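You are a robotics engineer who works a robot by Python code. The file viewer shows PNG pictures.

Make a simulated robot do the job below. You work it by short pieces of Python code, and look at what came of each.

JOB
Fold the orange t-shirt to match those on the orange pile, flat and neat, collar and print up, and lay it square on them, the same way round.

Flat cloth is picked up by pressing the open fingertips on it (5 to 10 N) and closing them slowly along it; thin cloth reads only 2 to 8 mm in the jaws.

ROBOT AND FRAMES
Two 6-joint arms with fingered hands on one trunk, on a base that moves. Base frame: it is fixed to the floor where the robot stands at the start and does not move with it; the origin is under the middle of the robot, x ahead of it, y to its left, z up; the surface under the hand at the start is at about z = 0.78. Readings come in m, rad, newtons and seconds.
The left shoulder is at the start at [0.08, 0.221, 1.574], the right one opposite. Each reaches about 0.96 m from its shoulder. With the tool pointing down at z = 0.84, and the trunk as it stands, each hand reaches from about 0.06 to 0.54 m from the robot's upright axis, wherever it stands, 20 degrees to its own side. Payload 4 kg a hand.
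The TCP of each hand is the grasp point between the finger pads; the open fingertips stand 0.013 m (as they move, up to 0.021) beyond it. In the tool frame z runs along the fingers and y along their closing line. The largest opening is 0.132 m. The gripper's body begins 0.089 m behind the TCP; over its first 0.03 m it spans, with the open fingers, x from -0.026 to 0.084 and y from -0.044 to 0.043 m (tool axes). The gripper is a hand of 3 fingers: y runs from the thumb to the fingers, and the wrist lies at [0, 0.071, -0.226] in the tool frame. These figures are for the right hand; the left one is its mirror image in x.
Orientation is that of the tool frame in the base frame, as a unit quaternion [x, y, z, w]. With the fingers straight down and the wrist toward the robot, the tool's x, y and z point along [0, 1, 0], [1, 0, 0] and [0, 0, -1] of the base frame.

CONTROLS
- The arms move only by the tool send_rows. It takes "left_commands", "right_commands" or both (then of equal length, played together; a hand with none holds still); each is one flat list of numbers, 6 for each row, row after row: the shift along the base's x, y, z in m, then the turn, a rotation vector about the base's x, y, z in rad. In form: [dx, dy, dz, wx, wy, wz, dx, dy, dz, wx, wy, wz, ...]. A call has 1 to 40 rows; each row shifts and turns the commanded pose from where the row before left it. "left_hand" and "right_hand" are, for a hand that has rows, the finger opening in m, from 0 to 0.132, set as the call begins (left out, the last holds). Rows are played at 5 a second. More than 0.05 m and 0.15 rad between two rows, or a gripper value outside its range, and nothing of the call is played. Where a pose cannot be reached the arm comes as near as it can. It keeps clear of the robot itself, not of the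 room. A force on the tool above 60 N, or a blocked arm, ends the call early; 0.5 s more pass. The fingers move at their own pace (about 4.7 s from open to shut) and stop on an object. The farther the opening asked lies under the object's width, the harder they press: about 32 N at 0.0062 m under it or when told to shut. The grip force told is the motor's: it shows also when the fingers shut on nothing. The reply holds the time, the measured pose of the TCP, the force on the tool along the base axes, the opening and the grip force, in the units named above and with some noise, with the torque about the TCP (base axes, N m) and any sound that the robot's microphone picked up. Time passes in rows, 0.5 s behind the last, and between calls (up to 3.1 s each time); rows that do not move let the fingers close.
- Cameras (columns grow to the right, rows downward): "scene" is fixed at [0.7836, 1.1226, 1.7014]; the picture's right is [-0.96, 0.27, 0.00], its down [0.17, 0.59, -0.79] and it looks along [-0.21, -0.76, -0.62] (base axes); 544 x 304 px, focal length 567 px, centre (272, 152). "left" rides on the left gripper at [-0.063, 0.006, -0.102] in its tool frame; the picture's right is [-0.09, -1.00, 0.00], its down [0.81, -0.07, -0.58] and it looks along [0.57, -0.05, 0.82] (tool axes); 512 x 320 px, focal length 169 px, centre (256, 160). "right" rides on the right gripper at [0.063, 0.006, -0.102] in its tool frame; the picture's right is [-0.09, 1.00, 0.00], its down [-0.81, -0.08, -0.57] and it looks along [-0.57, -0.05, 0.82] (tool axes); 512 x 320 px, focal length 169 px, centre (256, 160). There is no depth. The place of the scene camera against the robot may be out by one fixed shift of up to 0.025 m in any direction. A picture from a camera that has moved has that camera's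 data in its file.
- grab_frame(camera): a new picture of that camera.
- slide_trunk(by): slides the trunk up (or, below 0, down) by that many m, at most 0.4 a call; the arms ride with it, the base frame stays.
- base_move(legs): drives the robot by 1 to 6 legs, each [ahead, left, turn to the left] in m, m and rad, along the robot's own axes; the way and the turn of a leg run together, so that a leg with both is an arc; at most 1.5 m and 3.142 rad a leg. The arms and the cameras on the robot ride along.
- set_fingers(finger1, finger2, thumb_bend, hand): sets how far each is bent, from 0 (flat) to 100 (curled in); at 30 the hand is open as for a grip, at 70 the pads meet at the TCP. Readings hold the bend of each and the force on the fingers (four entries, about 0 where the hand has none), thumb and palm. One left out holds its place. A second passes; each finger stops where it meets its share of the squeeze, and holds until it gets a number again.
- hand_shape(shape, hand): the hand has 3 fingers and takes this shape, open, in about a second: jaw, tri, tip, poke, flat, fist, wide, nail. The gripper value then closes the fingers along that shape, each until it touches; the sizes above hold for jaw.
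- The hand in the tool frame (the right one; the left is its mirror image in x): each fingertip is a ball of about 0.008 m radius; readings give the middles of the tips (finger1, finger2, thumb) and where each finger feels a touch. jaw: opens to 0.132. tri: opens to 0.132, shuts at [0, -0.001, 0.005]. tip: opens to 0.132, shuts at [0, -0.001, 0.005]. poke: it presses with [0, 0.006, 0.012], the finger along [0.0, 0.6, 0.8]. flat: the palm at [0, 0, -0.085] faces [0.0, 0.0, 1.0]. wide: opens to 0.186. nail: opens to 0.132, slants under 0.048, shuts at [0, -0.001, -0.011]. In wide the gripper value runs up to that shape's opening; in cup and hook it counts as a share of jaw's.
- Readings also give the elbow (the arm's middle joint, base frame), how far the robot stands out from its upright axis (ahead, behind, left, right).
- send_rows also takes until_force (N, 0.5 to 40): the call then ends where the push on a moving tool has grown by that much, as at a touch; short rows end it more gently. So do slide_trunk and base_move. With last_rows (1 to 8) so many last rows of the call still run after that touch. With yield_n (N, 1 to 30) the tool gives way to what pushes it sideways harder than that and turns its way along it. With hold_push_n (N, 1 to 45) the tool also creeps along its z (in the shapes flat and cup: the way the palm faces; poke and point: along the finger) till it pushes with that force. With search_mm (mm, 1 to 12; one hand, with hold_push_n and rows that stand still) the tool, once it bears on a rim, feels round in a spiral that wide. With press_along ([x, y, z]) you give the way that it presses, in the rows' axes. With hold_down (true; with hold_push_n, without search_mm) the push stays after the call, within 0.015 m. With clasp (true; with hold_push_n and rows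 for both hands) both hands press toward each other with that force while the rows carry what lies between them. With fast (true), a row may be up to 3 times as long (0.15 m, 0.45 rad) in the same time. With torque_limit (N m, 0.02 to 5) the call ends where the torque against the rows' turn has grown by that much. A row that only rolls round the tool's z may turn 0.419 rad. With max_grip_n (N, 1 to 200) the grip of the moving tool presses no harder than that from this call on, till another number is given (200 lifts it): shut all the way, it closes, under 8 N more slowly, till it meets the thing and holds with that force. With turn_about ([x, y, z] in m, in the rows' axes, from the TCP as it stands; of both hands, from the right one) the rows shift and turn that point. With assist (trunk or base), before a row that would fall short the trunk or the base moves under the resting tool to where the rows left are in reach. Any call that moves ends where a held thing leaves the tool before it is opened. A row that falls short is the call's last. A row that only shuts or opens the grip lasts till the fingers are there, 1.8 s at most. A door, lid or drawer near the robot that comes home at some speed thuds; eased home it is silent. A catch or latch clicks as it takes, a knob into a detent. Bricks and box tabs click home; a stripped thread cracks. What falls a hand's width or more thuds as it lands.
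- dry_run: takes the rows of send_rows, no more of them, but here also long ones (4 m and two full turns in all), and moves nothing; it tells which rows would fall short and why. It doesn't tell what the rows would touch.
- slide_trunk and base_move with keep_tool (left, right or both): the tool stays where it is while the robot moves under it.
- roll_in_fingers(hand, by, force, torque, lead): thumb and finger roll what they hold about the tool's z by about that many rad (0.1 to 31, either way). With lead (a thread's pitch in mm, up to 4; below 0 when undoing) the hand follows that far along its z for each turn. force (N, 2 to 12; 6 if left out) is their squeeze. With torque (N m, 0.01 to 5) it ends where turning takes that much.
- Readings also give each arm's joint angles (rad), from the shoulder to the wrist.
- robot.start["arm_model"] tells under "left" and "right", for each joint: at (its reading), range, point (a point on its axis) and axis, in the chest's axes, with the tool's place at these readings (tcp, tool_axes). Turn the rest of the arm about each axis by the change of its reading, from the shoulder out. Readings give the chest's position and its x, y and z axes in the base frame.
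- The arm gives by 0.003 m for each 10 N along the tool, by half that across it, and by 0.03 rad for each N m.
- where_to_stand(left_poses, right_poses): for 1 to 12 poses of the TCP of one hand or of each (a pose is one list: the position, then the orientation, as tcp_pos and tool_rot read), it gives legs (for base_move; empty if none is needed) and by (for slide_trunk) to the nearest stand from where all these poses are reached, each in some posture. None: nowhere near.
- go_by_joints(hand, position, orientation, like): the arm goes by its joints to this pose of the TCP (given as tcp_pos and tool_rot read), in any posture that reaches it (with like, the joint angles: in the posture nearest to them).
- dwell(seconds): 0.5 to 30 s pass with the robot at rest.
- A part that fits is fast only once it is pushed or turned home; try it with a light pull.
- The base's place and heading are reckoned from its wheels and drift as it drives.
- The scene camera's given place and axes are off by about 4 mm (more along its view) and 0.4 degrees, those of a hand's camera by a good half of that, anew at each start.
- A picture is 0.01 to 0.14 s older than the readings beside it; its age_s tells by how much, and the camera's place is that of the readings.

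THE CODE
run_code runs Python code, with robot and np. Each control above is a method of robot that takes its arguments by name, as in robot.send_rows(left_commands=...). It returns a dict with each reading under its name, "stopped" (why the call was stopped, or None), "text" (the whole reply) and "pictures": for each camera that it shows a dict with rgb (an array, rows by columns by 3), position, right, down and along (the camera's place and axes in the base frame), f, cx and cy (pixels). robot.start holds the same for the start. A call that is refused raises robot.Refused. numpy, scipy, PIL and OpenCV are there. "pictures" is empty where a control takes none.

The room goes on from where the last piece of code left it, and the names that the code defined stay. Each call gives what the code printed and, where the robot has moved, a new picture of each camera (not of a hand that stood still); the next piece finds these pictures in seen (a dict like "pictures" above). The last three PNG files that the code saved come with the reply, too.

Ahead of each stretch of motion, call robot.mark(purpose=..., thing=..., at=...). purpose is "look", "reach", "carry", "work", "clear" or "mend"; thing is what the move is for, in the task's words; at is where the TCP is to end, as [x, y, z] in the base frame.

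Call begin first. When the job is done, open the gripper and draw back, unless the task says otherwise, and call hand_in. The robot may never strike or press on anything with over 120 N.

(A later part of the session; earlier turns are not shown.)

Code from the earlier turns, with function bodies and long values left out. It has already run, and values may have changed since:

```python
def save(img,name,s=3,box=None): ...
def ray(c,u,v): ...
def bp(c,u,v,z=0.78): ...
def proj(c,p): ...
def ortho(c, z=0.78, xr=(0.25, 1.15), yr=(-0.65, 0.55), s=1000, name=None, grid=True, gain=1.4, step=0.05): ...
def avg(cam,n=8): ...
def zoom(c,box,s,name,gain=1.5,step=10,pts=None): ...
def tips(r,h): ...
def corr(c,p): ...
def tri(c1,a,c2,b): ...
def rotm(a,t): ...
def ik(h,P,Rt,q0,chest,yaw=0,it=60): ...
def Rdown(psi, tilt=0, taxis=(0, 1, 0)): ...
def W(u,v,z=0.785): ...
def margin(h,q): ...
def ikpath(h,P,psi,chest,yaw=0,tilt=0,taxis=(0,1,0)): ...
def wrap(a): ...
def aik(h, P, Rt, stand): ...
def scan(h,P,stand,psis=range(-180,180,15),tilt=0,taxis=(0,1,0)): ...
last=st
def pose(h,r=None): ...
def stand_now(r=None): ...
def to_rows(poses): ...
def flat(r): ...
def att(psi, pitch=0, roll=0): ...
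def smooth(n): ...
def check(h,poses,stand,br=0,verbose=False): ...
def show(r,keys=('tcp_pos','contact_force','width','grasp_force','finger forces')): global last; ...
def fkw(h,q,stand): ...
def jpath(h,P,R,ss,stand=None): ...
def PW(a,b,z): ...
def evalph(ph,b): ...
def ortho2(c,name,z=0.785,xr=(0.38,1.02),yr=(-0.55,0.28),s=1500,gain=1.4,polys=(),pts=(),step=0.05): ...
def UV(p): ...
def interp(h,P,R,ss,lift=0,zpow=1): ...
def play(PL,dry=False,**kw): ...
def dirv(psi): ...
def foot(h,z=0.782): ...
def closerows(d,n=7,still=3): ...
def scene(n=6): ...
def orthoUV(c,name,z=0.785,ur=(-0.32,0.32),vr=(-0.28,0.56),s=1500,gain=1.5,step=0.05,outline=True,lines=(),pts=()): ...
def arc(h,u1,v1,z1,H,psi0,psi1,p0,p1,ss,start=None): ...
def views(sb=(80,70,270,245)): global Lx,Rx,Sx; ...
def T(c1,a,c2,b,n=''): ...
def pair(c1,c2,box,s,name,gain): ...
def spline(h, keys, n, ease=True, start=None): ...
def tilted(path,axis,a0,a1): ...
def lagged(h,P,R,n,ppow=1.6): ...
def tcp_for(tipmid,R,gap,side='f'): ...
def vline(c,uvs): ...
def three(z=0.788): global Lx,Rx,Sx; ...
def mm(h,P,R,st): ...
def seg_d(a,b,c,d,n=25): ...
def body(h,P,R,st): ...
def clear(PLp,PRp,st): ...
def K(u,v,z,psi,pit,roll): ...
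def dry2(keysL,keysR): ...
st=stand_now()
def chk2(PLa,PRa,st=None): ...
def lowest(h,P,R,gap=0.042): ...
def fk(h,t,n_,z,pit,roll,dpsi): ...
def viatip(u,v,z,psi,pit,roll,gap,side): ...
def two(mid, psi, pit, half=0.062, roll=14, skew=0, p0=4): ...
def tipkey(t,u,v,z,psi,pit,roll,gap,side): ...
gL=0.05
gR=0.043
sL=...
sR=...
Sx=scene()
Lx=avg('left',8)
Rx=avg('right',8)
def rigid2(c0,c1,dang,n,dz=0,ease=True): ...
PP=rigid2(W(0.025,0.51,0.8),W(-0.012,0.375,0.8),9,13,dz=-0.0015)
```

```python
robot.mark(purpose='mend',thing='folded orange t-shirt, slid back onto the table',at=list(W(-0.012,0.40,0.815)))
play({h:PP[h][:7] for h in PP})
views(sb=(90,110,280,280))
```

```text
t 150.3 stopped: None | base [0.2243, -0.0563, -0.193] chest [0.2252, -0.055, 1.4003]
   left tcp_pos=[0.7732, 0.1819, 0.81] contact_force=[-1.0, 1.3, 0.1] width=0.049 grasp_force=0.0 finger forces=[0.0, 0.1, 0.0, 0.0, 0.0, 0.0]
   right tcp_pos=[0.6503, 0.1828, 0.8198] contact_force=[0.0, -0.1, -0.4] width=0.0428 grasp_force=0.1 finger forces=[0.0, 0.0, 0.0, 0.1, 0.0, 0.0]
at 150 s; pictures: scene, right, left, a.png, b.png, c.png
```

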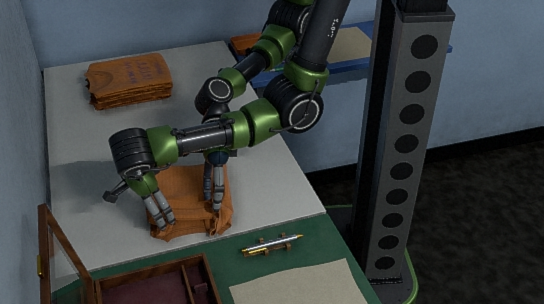

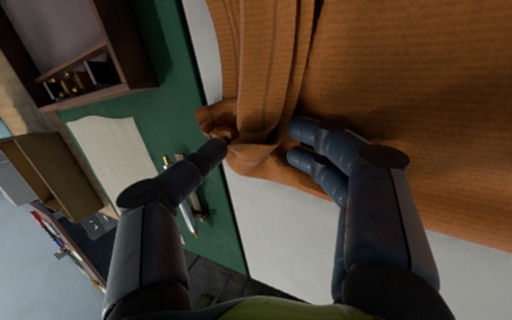

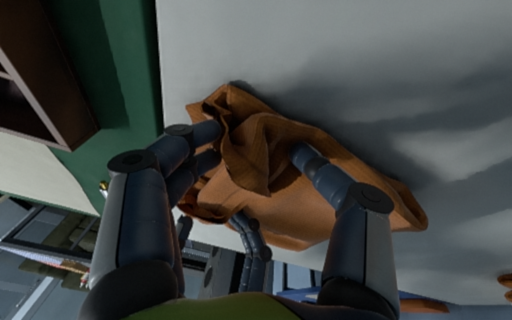

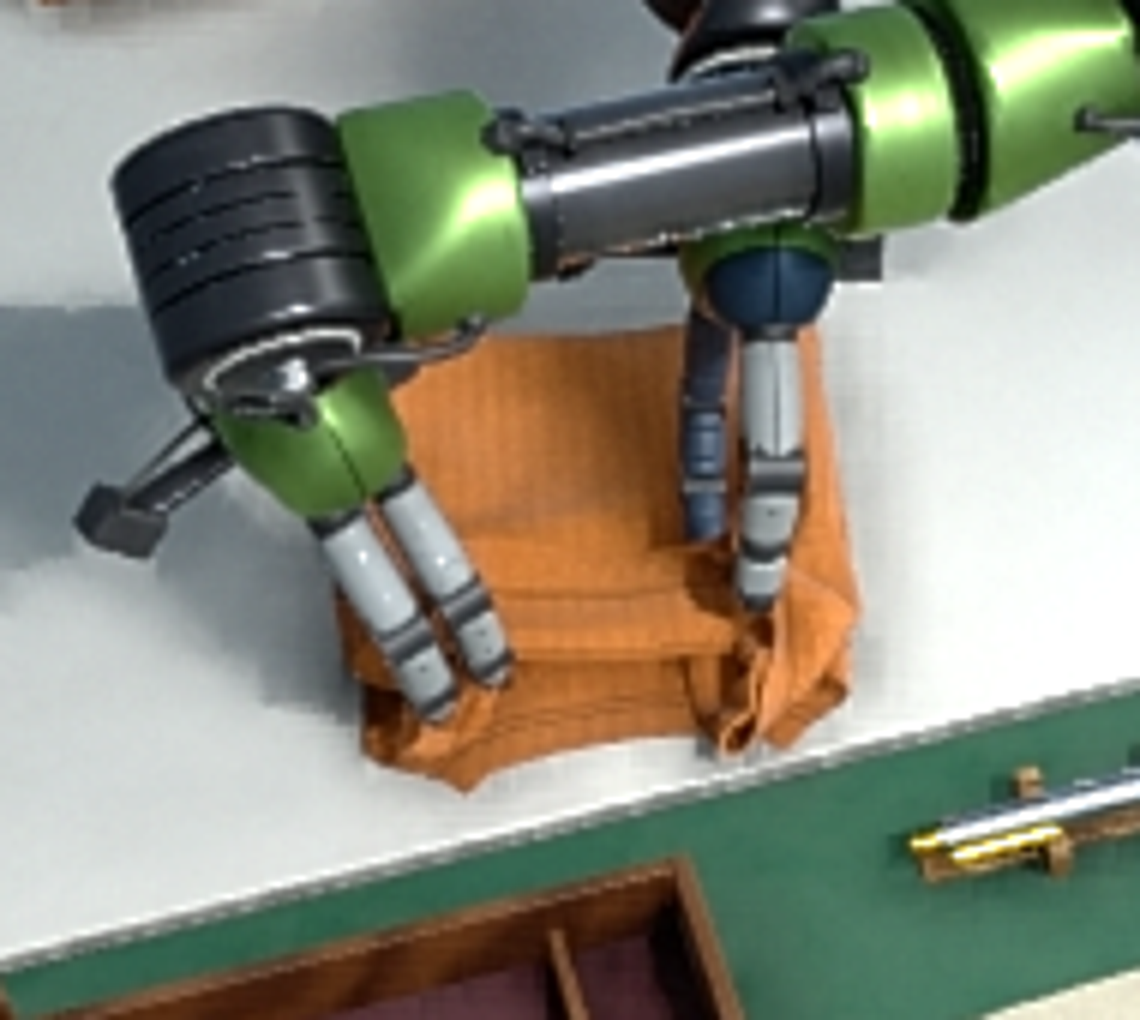

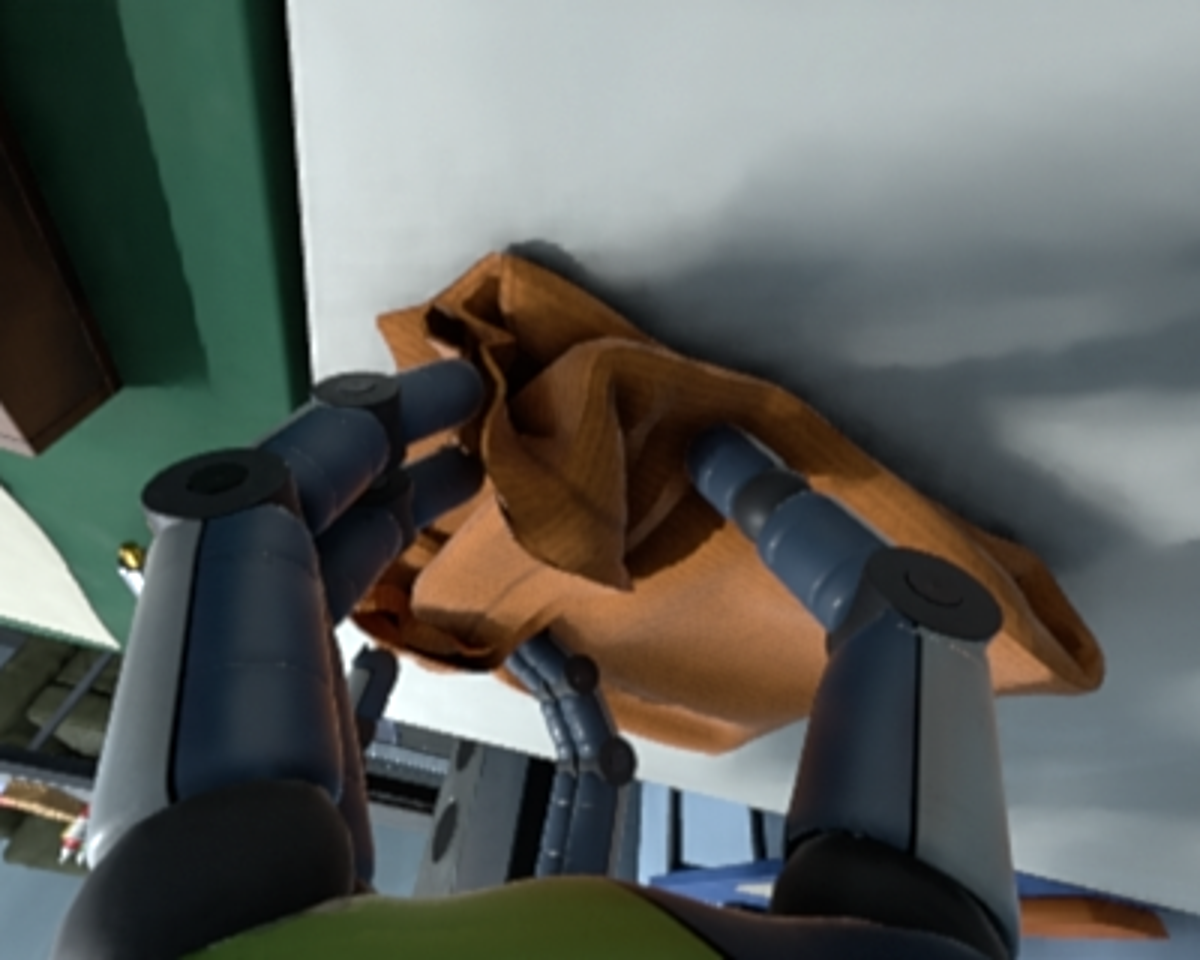

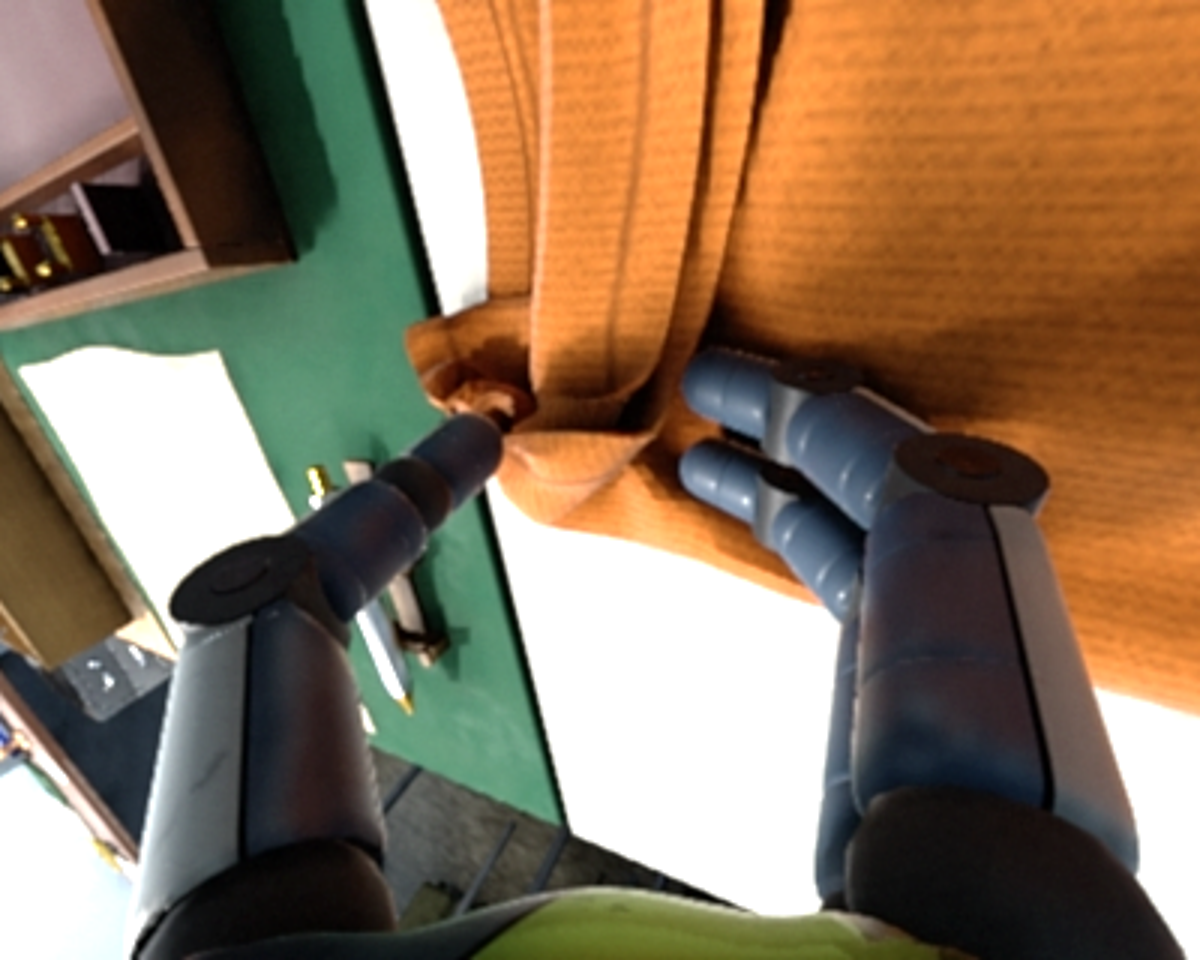

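```python
play({h:PP[h][6:] for h in PP})
Sx=scene(12);Lx=avg('left',8);Rx=avg('right',8)
print([np.r_[UV(p),p[2]] for p in tips(last,'left')],[np.r_[UV(p),p[2]] for p in tips(last,'right')])
zoom(Sx,(130,125,250,230),9,'a.png',step=5,gain=1.9)
zoom(Lx,(170,70,440,260),4,'b.png',step=10,gain=1.6)
zoom(Rx,(180,20,380,200),5,'c.png',step=10,gain=2.0)
```

```text
t 152.3 stopped: None | base [0.2243, -0.0563, -0.193] chest [0.2248, -0.0557, 1.4003]
   left tcp_pos=[0.7546, 0.1114, 0.8099] contact_force=[-0.9, -0.1, 0.2] width=0.0504 grasp_force=0.1 finger forces=[0.0, 0.0, 0.1, 0.0, 0.1, 0.1]
   right tcp_pos=[0.6326, 0.1011, 0.8198] contact_force=[-0.4, -0.4, -1.1] width=0.0426 grasp_force=0.1 finger forces=[0.0, 0.0, 0.0, 0.1, 0.0, 0.1]
[array([0.0418, 0.4402, 0.8051]), array([0.0204, 0.4321, 0.812 ]), array([0.0535, 0.373 , 0.8025])] [array([-0.0659,  0.3772,  0.8055]), array([-0.0897,  0.3791,  0.801 ]), array([-0.0784,  0.4318,  0.829 ])]
at 152 s; pictures: scene, right, left, a.png, b.png, c.png
```

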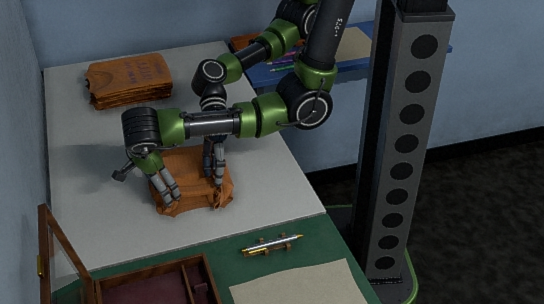

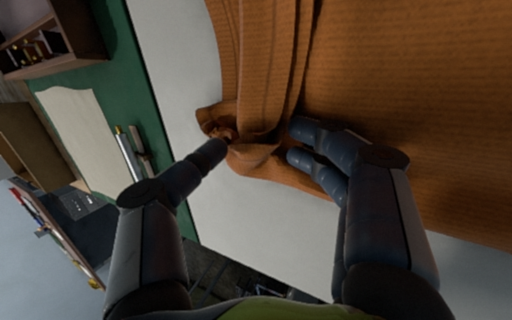

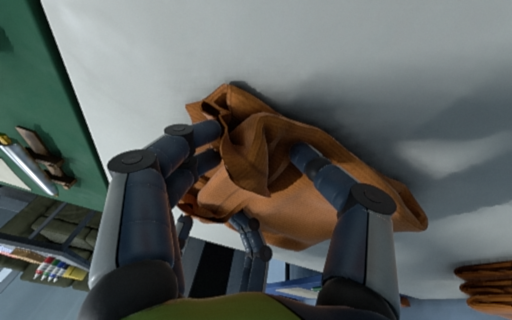

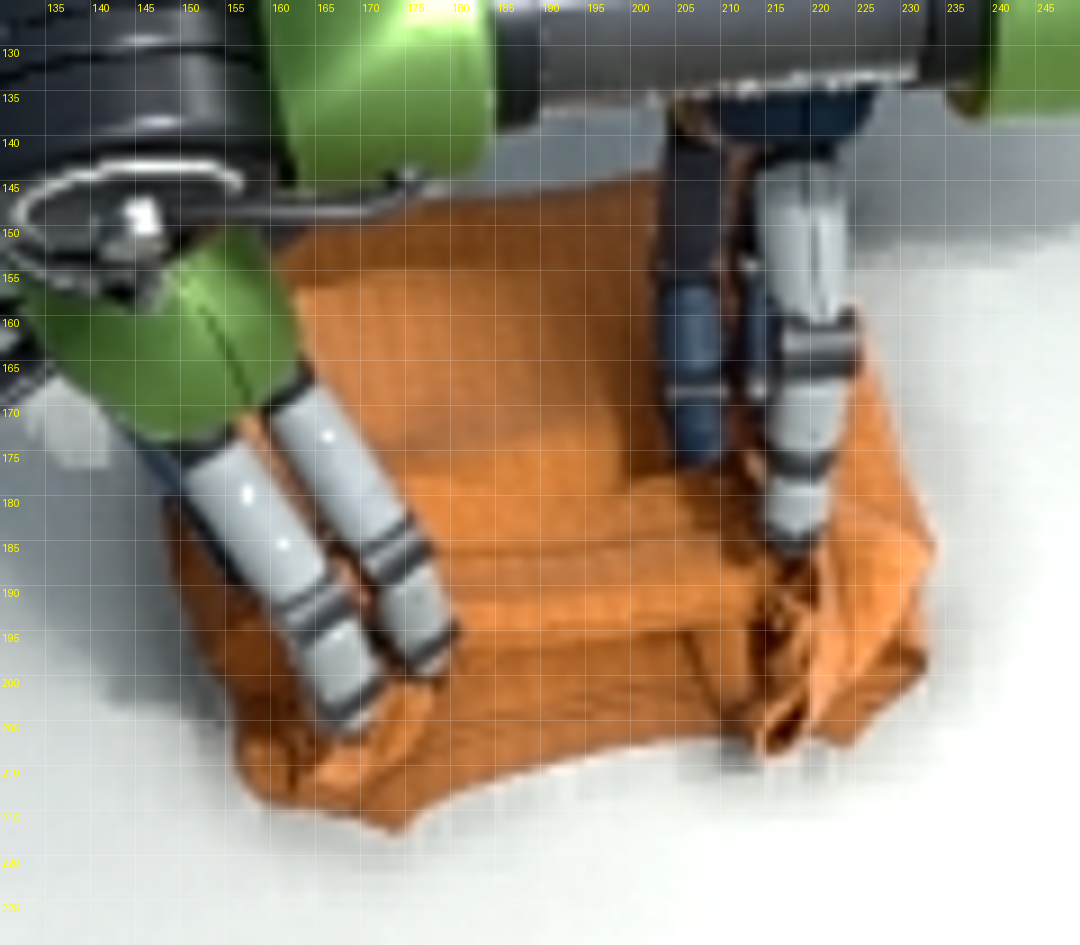

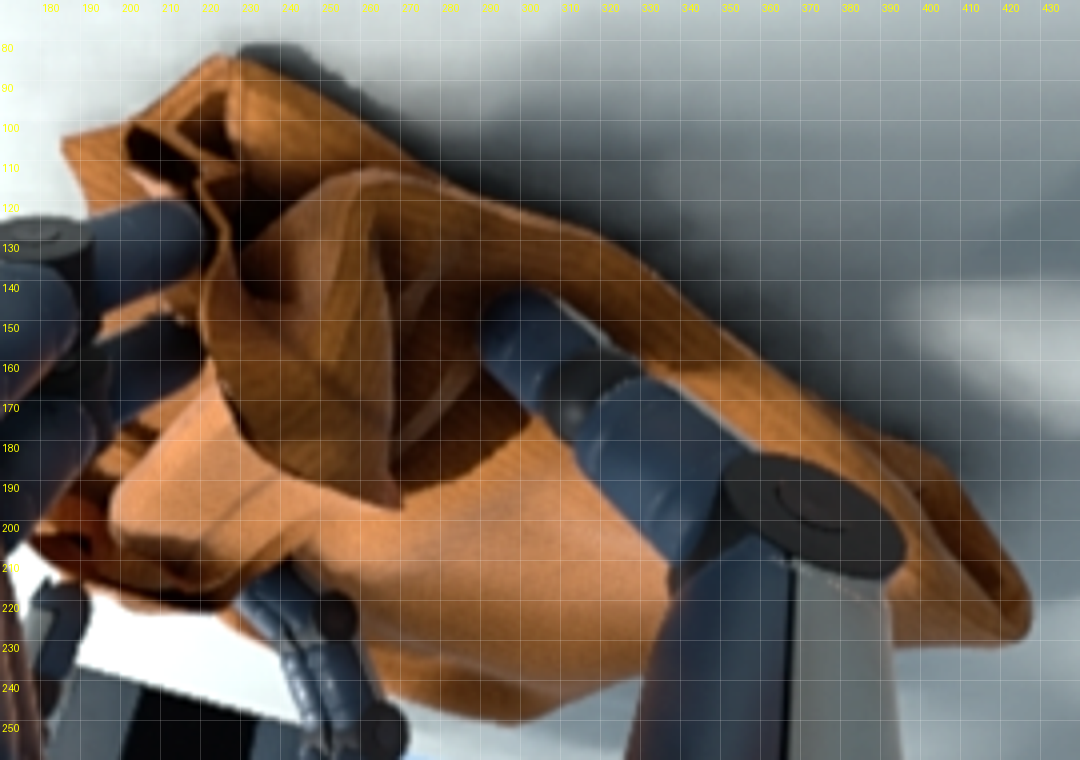

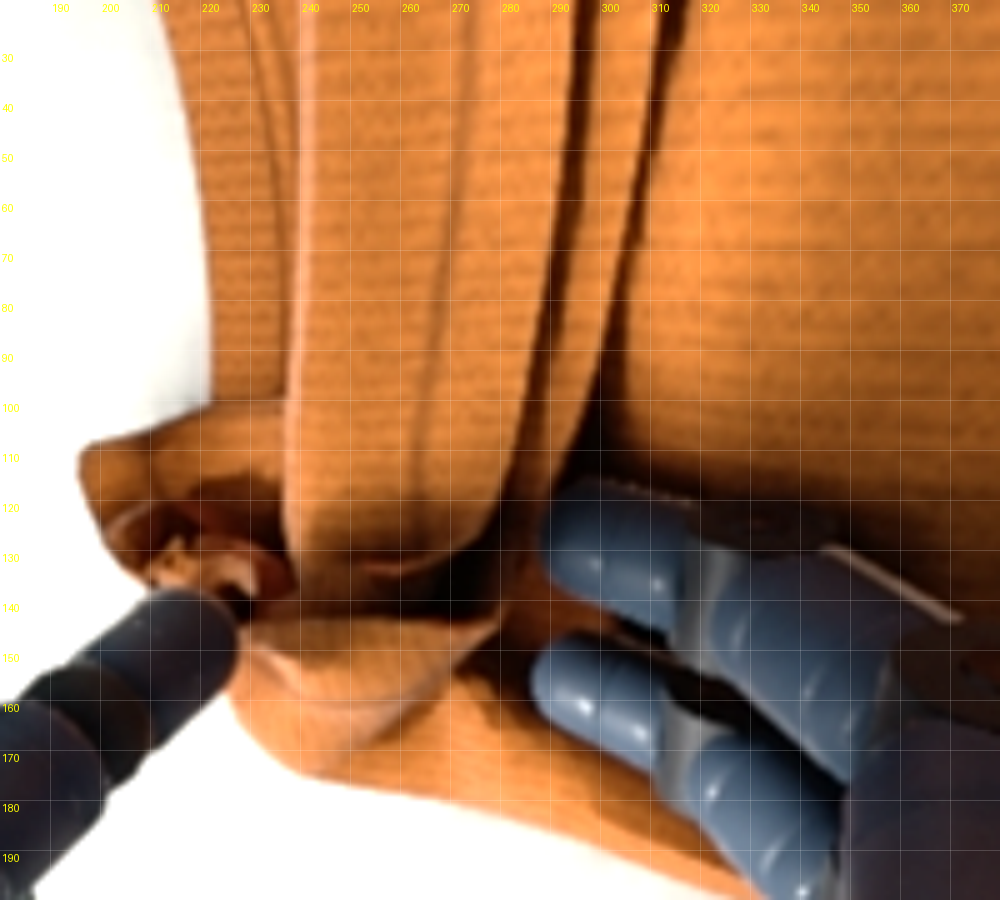

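```python
L3x=Lx
for z in (0.81,0.82,0.83,0.84): print(z,UV(bp(Lx,269,197,z)),UV(bp(Lx,258,114,z)))
pl=spline('left',[(0,0,0,0,113,6,12),tipkey(1,0.052,0.366,0.824,110,12,8,0.05,'t')],4)
chk2(pl,[pose('right')]*5)
robot.mark(purpose='mend',thing='turned-back hem of the orange t-shirt',at=list(pl[-1][0]))
play({'left':pl})
Sx=scene(12);Lx=avg('left',8);Rx=avg('right',8)
print([np.r_[UV(p),p[2]] for p in tips(last,'left')])
zoom(Sx,(130,125,250,230),9,'a.png',step=5,gain=1.9)
zoom(Lx,(170,70,440,260),4,'b.png',step=10,gain=1.6)
zoom(Rx,(150,0,380,200),5,'c.png',step=10,gain=2.0)
```

```text
0.81 [-0.0045  0.3691] [0.0713 0.4169]
0.82 [0.0103 0.3762] [0.0773 0.4184]
0.83 [0.0252 0.3833] [0.0834 0.42  ]
0.84 [0.04   0.3905] [0.0894 0.4216]
clear min 0.038 palm-cam at 4 | margins L 0.33 R 1.02
   L max step 0.008 m 0.042 rad
   R max step 0.000 m 0.000 rad
t 153.6 stopped: None | base [0.2243, -0.0563, -0.193] chest [0.225, -0.0557, 1.4003]
   left tcp_pos=[0.7564, 0.1028, 0.8345] contact_force=[-0.6, 0.5, -0.7] width=0.0504 grasp_force=0.2 finger forces=[0.0, 0.0, 0.0, 0.0, 0.0, 0.0]
   right tcp_pos=[0.6327, 0.1012, 0.8197] contact_force=[-0.4, -0.4, -1.0] width=0.0426 grasp_force=0.1 finger forces=[0.0, 0.0, 0.0, 0.1, 0.0, 0.0]
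[array([0.0456, 0.4319, 0.8341]), array([0.0235, 0.4245, 0.8392]), array([0.053 , 0.3648, 0.8235])]
at 154 s; pictures: scene, left, a.png, b.png, c.png
```

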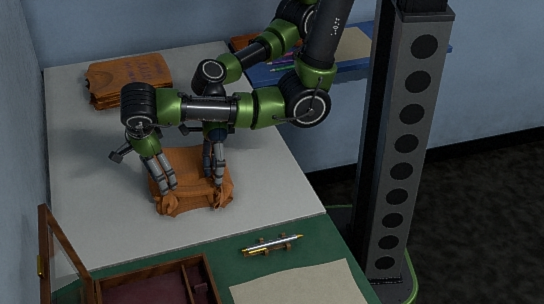

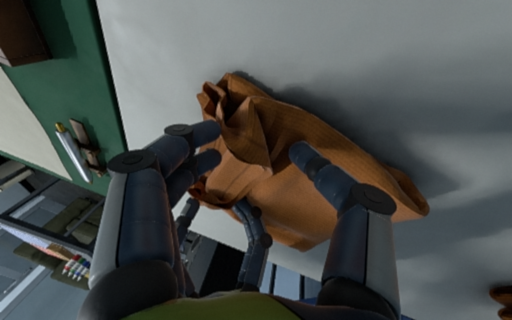

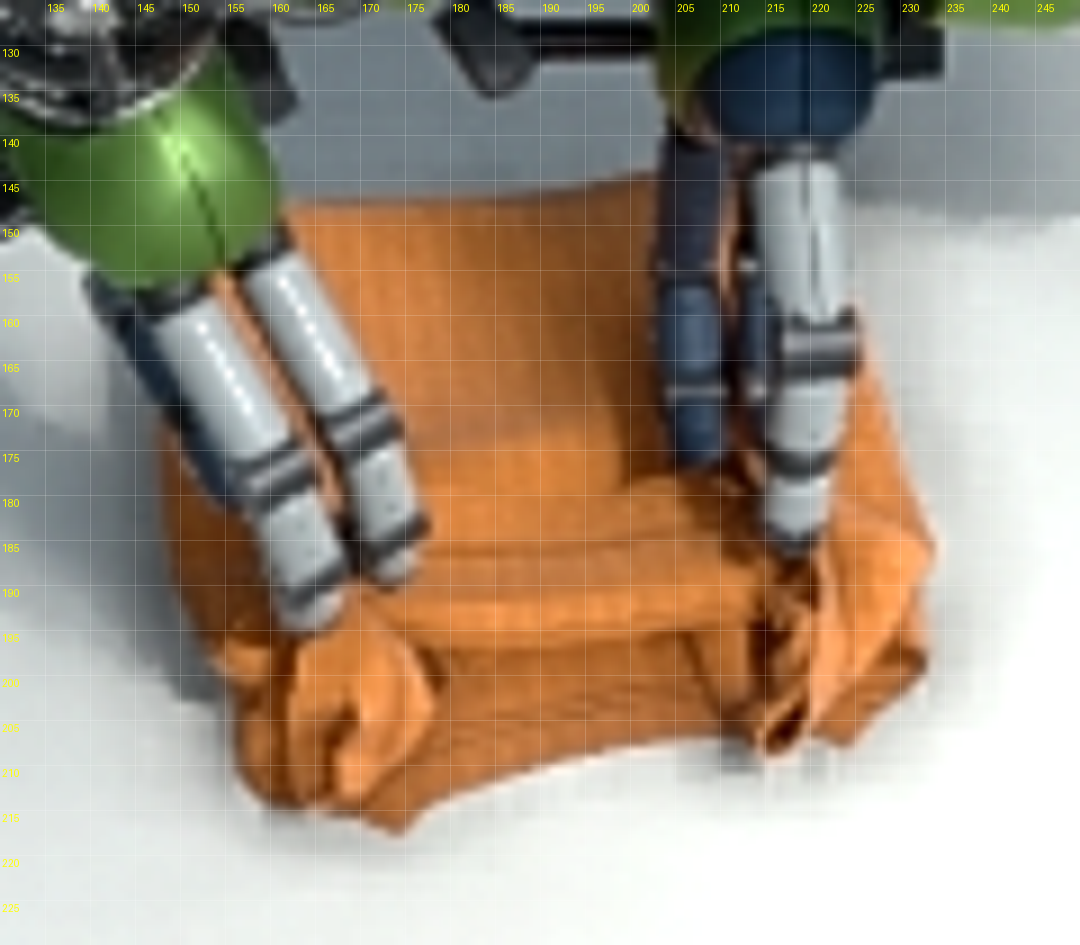

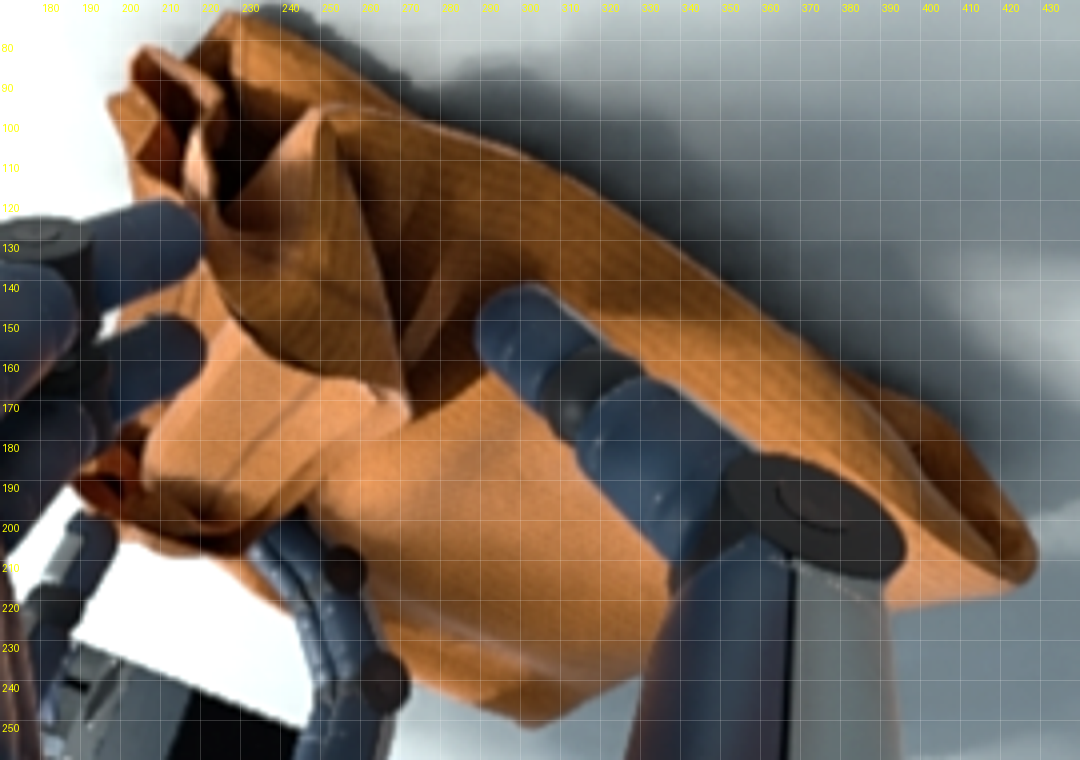

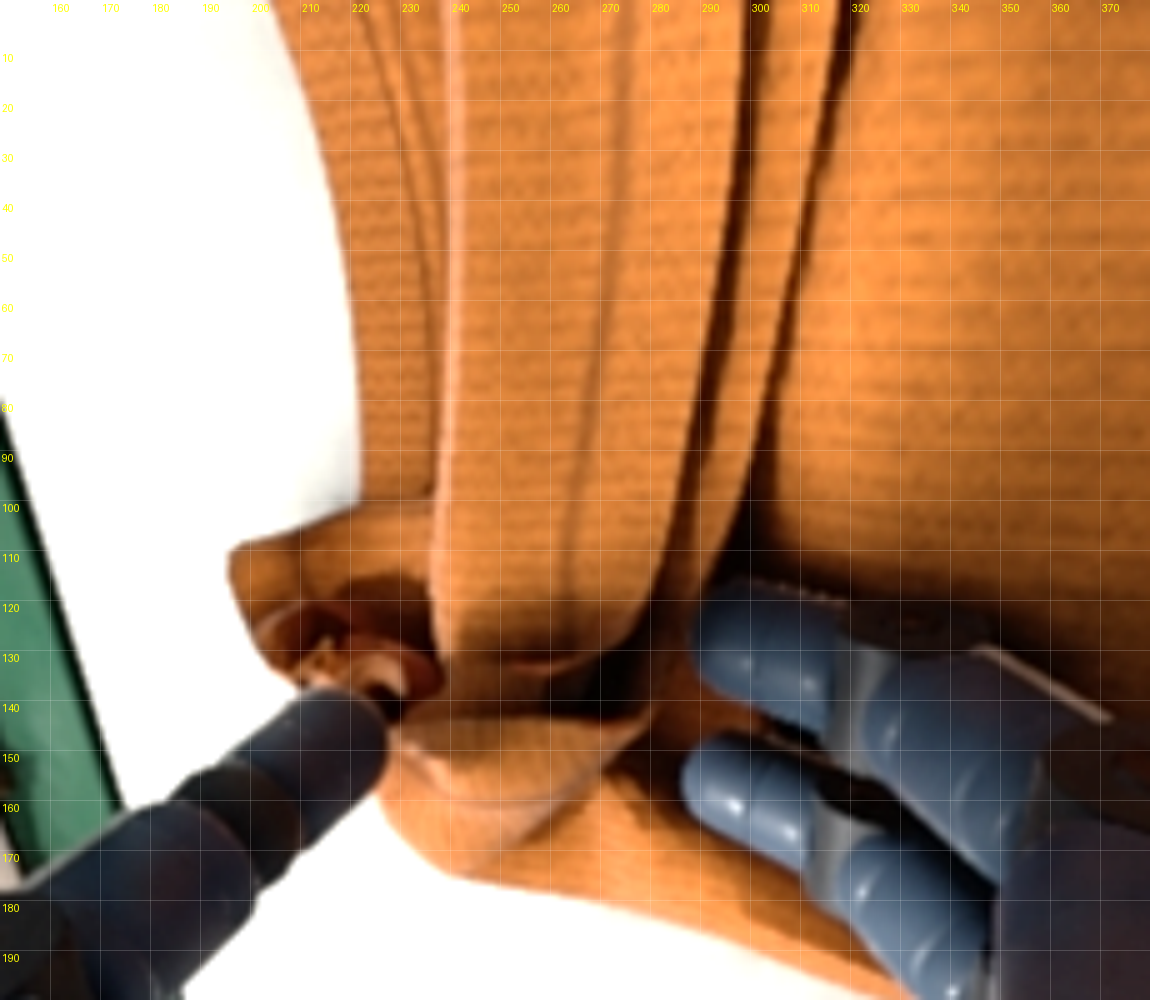

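```python
for z in (0.82,0.83,0.84): print(z,UV(bp(Lx,272,172,z)))
r=show(robot.send_rows(left_commands=flat(np.array(closerows(np.array([0,0.002,-0.001]),5,4))),left_hand=0.0))
print([np.r_[UV(p),p[2]] for p in tips(last,'left')])
Sx=scene(12);Lx=avg('left',8);Rx=avg('right',8)
zoom(Sx,(130,125,250,230),9,'a.png',step=5,gain=1.9)
zoom(Lx,(170,70,440,260),4,'b.png',step=10,gain=1.6)
zoom(Rx,(150,0,380,200),5,'c.png',step=10,gain=2.0)
```

```text
0.82 [0.0185 0.3736]
0.83 [0.0283 0.3766]
0.84 [0.0381 0.3796]
t 158.7 stopped: None | base [0.2243, -0.0563, -0.193] chest [0.2249, -0.0557, 1.4003]
   left tcp_pos=[0.7566, 0.1047, 0.8339] contact_force=[-0.8, 0.6, -0.6] width=0.0 grasp_force=31.6 finger forces=[0.1, 0.1, 0.0, 0.0, 0.0, 0.0]
   right tcp_pos=[0.6326, 0.1012, 0.8197] contact_force=[-0.3, -0.3, -1.0] width=0.0416 grasp_force=0.0 finger forces=[0.0, 0.0, 0.1, 0.0, 0.0, 0.0]
[array([0.0573, 0.397 , 0.829 ]), array([0.0326, 0.3964, 0.8308]), array([0.0448, 0.3959, 0.8313])]
at 159 s; pictures: scene, left, a.png, b.png, c.png
```

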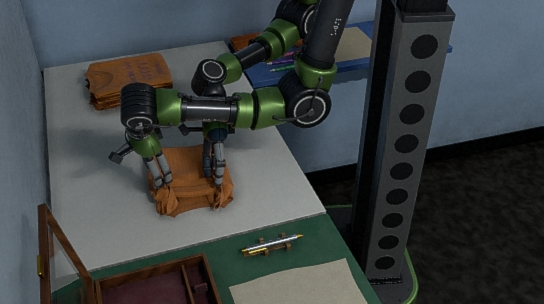

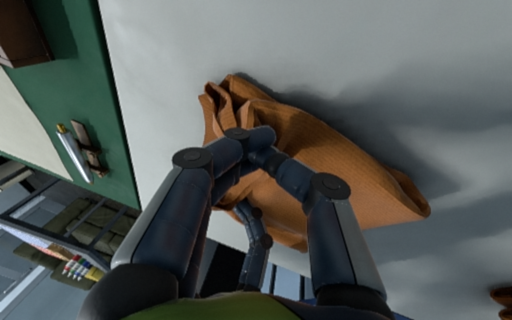

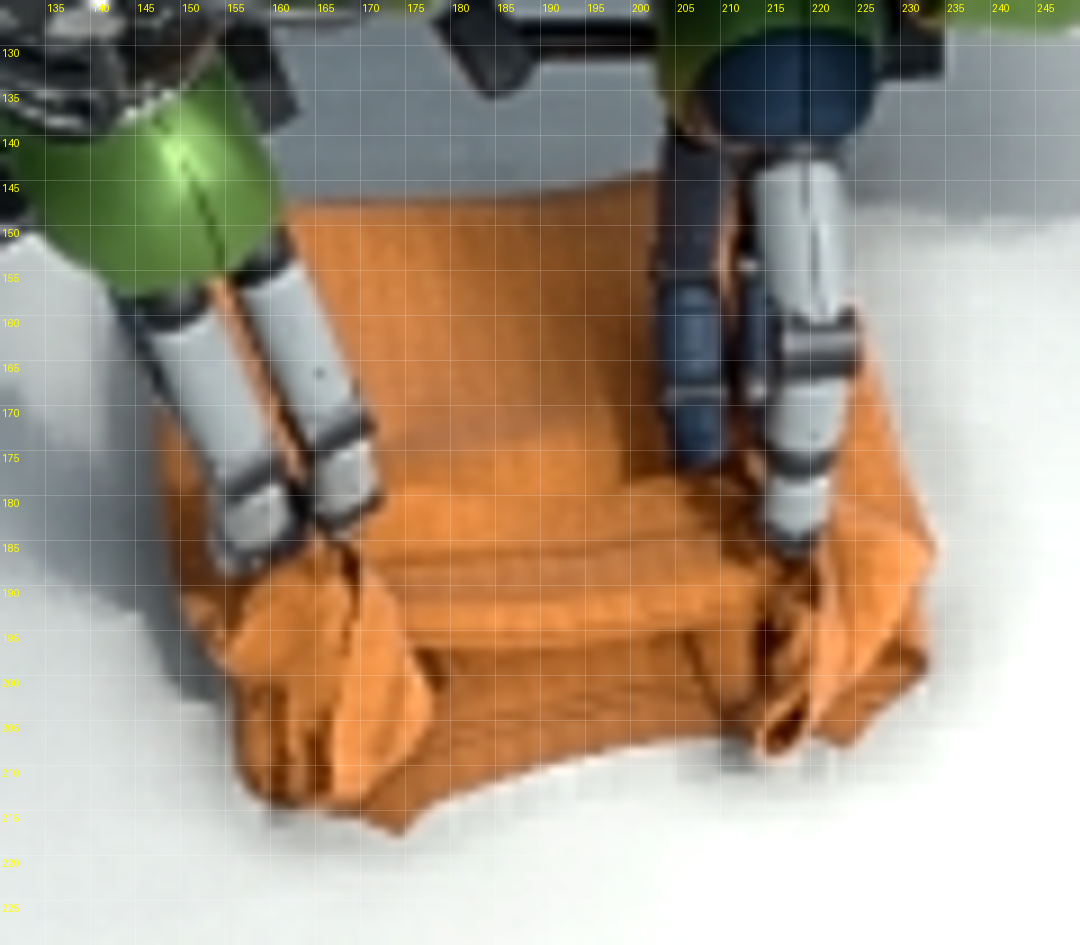

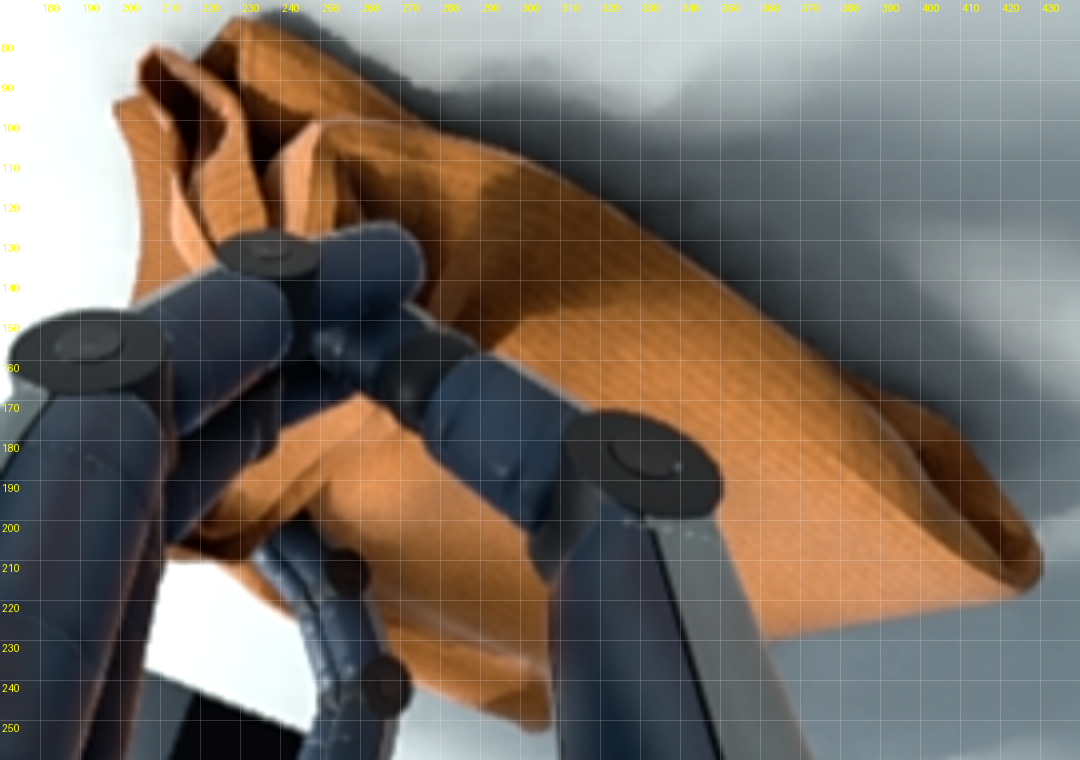

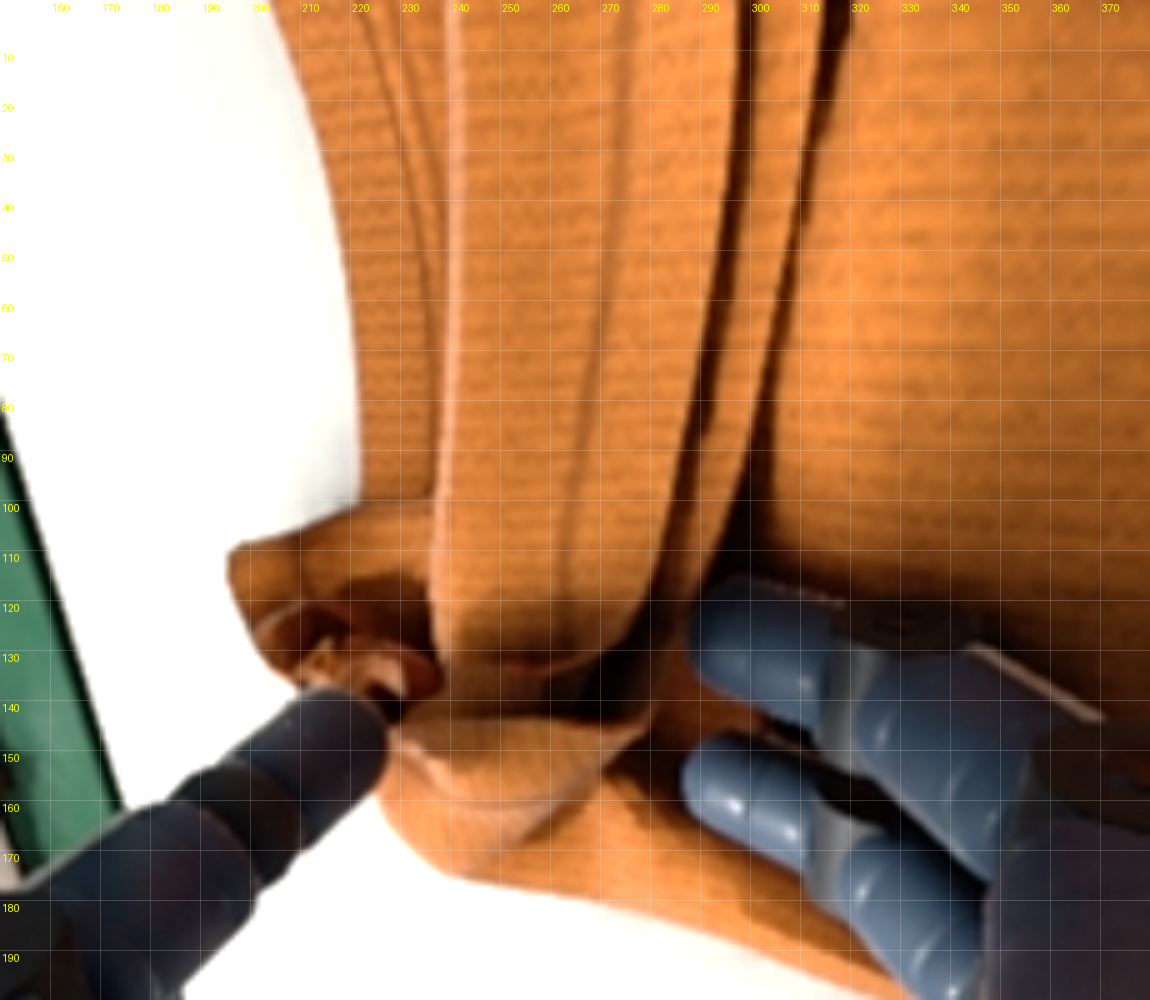

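```python
L4x=Lx;S4x=Sx
T(Sx,(154.5,199),Lx,(249,101),'crease root')
T(Sx,(160,214),Lx,(229,75),'far shoulder')
T(Sx,(173.5,217.5),Lx,(198,97),'far collar tip')
T(Sx,(167,213),Lx,(207,83),'far flap tip')
pl=spline('left',[(0,0,0,0,110,12,8),(0.3,0.042,0.397,0.841,112,14,7),(1,0.033,0.384,0.843,118,24,4)],8)
chk2(pl,[pose('right')]*9);play({'left':pl},dry=True)
play({'left':pl},left_hand=0.04)
Sx=scene(12);Lx=avg('left',8)
print([np.r_[UV(p),p[2]] for p in tips(last,'left')])
zoom(Sx,(130,125,250,230),9,'a.png',step=5,gain=1.9)
zoom(Lx,(170,50,400,230),5,'b.png',step=10,gain=1.6)
```

```text
crease root uv [0.0673 0.4181] z 0.8114 err 0.0028
far shoulder uv [0.0641 0.4429] z 0.7838 err 0.0013
far collar tip uv [0.0357 0.465 ] z 0.7859 err 0.0023
far flap tip uv [0.0513 0.4559] z 0.7928 err 0.0059
clear min 0.027 palm-cam at 8 | margins L 0.33 R 1.02
   L max step 0.004 m 0.044 rad
   R max step 0.000 m 0.000 rad
every row is in reach
left fingertips at the last pose, as now bent (base frame): [[0.757, 0.093, 0.838], [0.733, 0.087, 0.839], [0.746, 0.09, 0.84]]
t 160.9 stopped: None | base [0.2243, -0.0563, -0.193] chest [0.2249, -0.0559, 1.4003]
   left tcp_pos=[0.7449, 0.09, 0.8426] contact_force=[0.0, 0.5, -0.4] width=0.0407 grasp_force=0.1 finger forces=[0.0, 0.1, 0.1, 0.1, 0.1, 0.0]
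   right tcp_pos=[0.6326, 0.1011, 0.8198] contact_force=[-0.2, -0.3, -1.1] width=0.0428 grasp_force=0.0 finger forces=[0.0, 0.0, 0.1, 0.0, 0.0, 0.1]
[array([0.0311, 0.4148, 0.8488]), array([0.0096, 0.4038, 0.8501]), array([0.0427, 0.3614, 0.8279])]
at 161 s; pictures: scene, left, a.png, b.png
```

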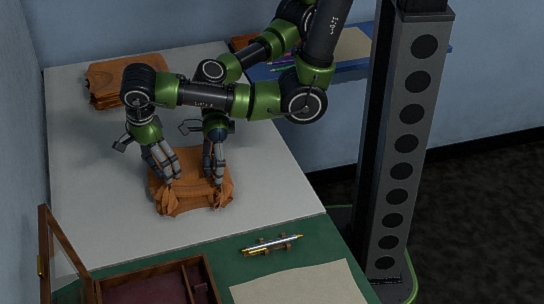

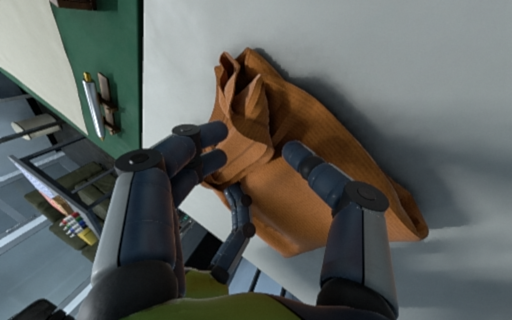

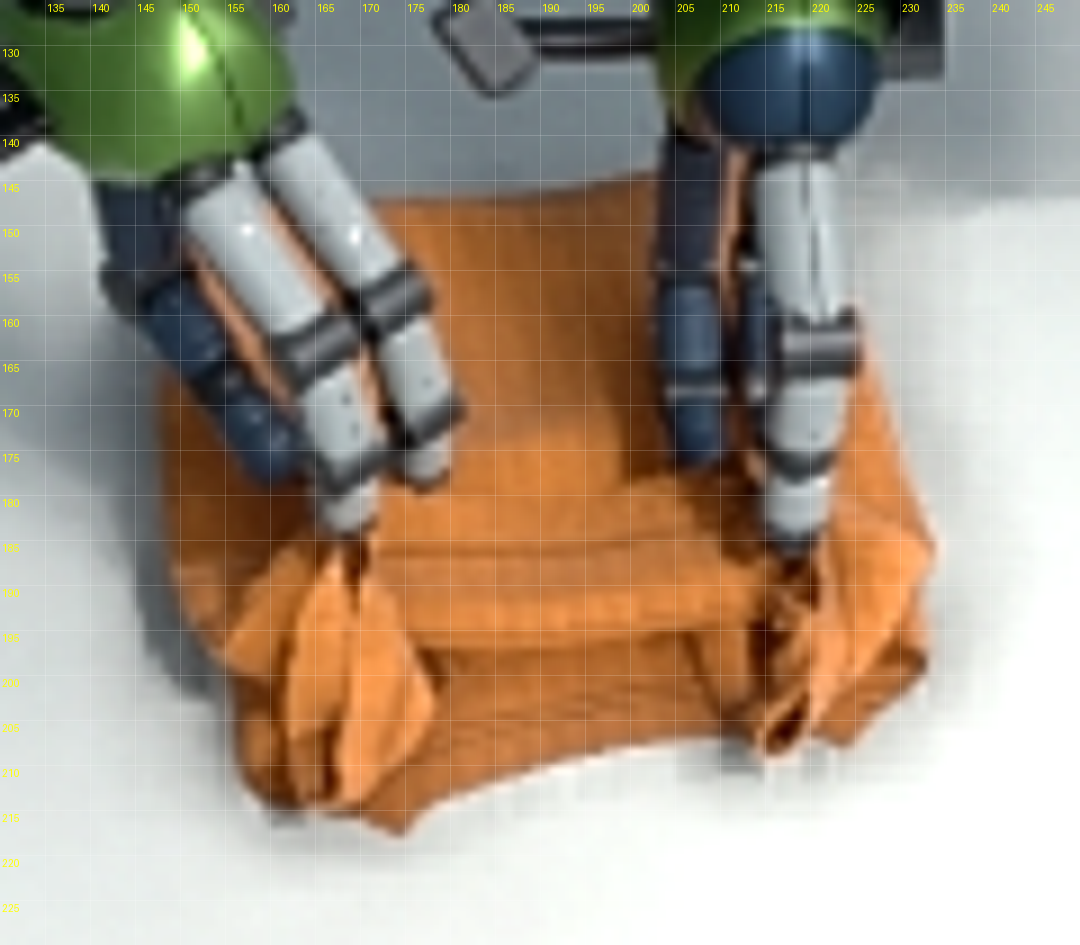

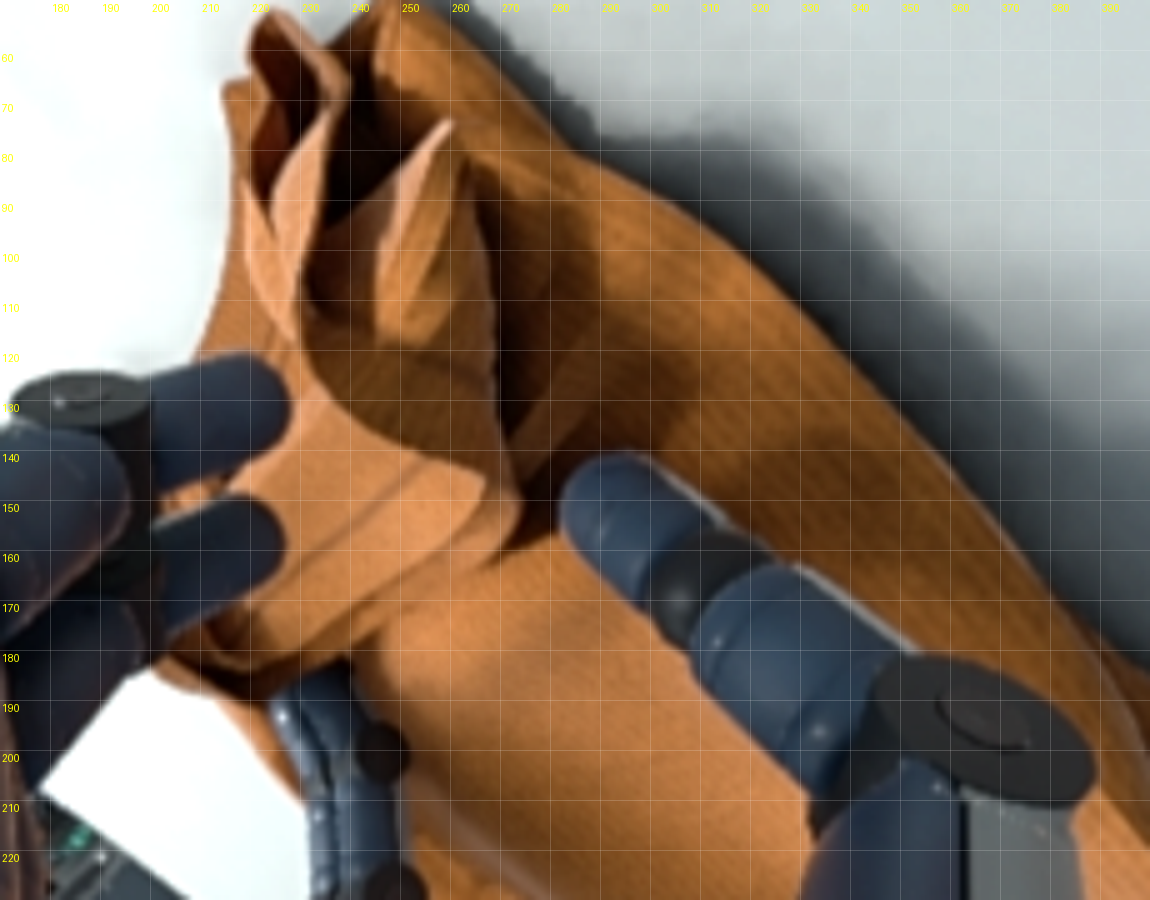

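```python
c4=dict(L4x);c4['position']=L4x['position']-np.array([0,0.002,-0.001])
T(c4,(272,172),Lx,(273,153),'corner')
T(c4,(226,150),Lx,(236,130),'inner end')
for z in (0.81,0.815,0.82,0.825): print(z,UV(bp(Lx,273,152,z)),UV(bp(Lx,269,120,z)),UV(bp(Lx,255,171,z)))
zoom(Lx,(170,50,400,230),5,'b.png',step=10,gain=1.6,pts=[W(0.036,0.362,0.803),W(0.036,0.362,0.811),W(0.026,0.386,0.818)])
```

```text
corner uv [0.0258 0.3741] z 0.8256 err 0.0039
inner end uv [-0.0198  0.4217] z 0.7766 err 0.0053
0.81 [0.0166 0.3721] [0.0398 0.392 ] [-0.0178  0.3729]
0.815 [0.0204 0.3725] [0.0427 0.3916] [-0.0126  0.3734]
0.82 [0.0242 0.373 ] [0.0455 0.3913] [-0.0074  0.3738]
0.825 [0.028  0.3734] [0.0484 0.3909] [-0.0022  0.3742]
at 161 s; pictures: b.png
```

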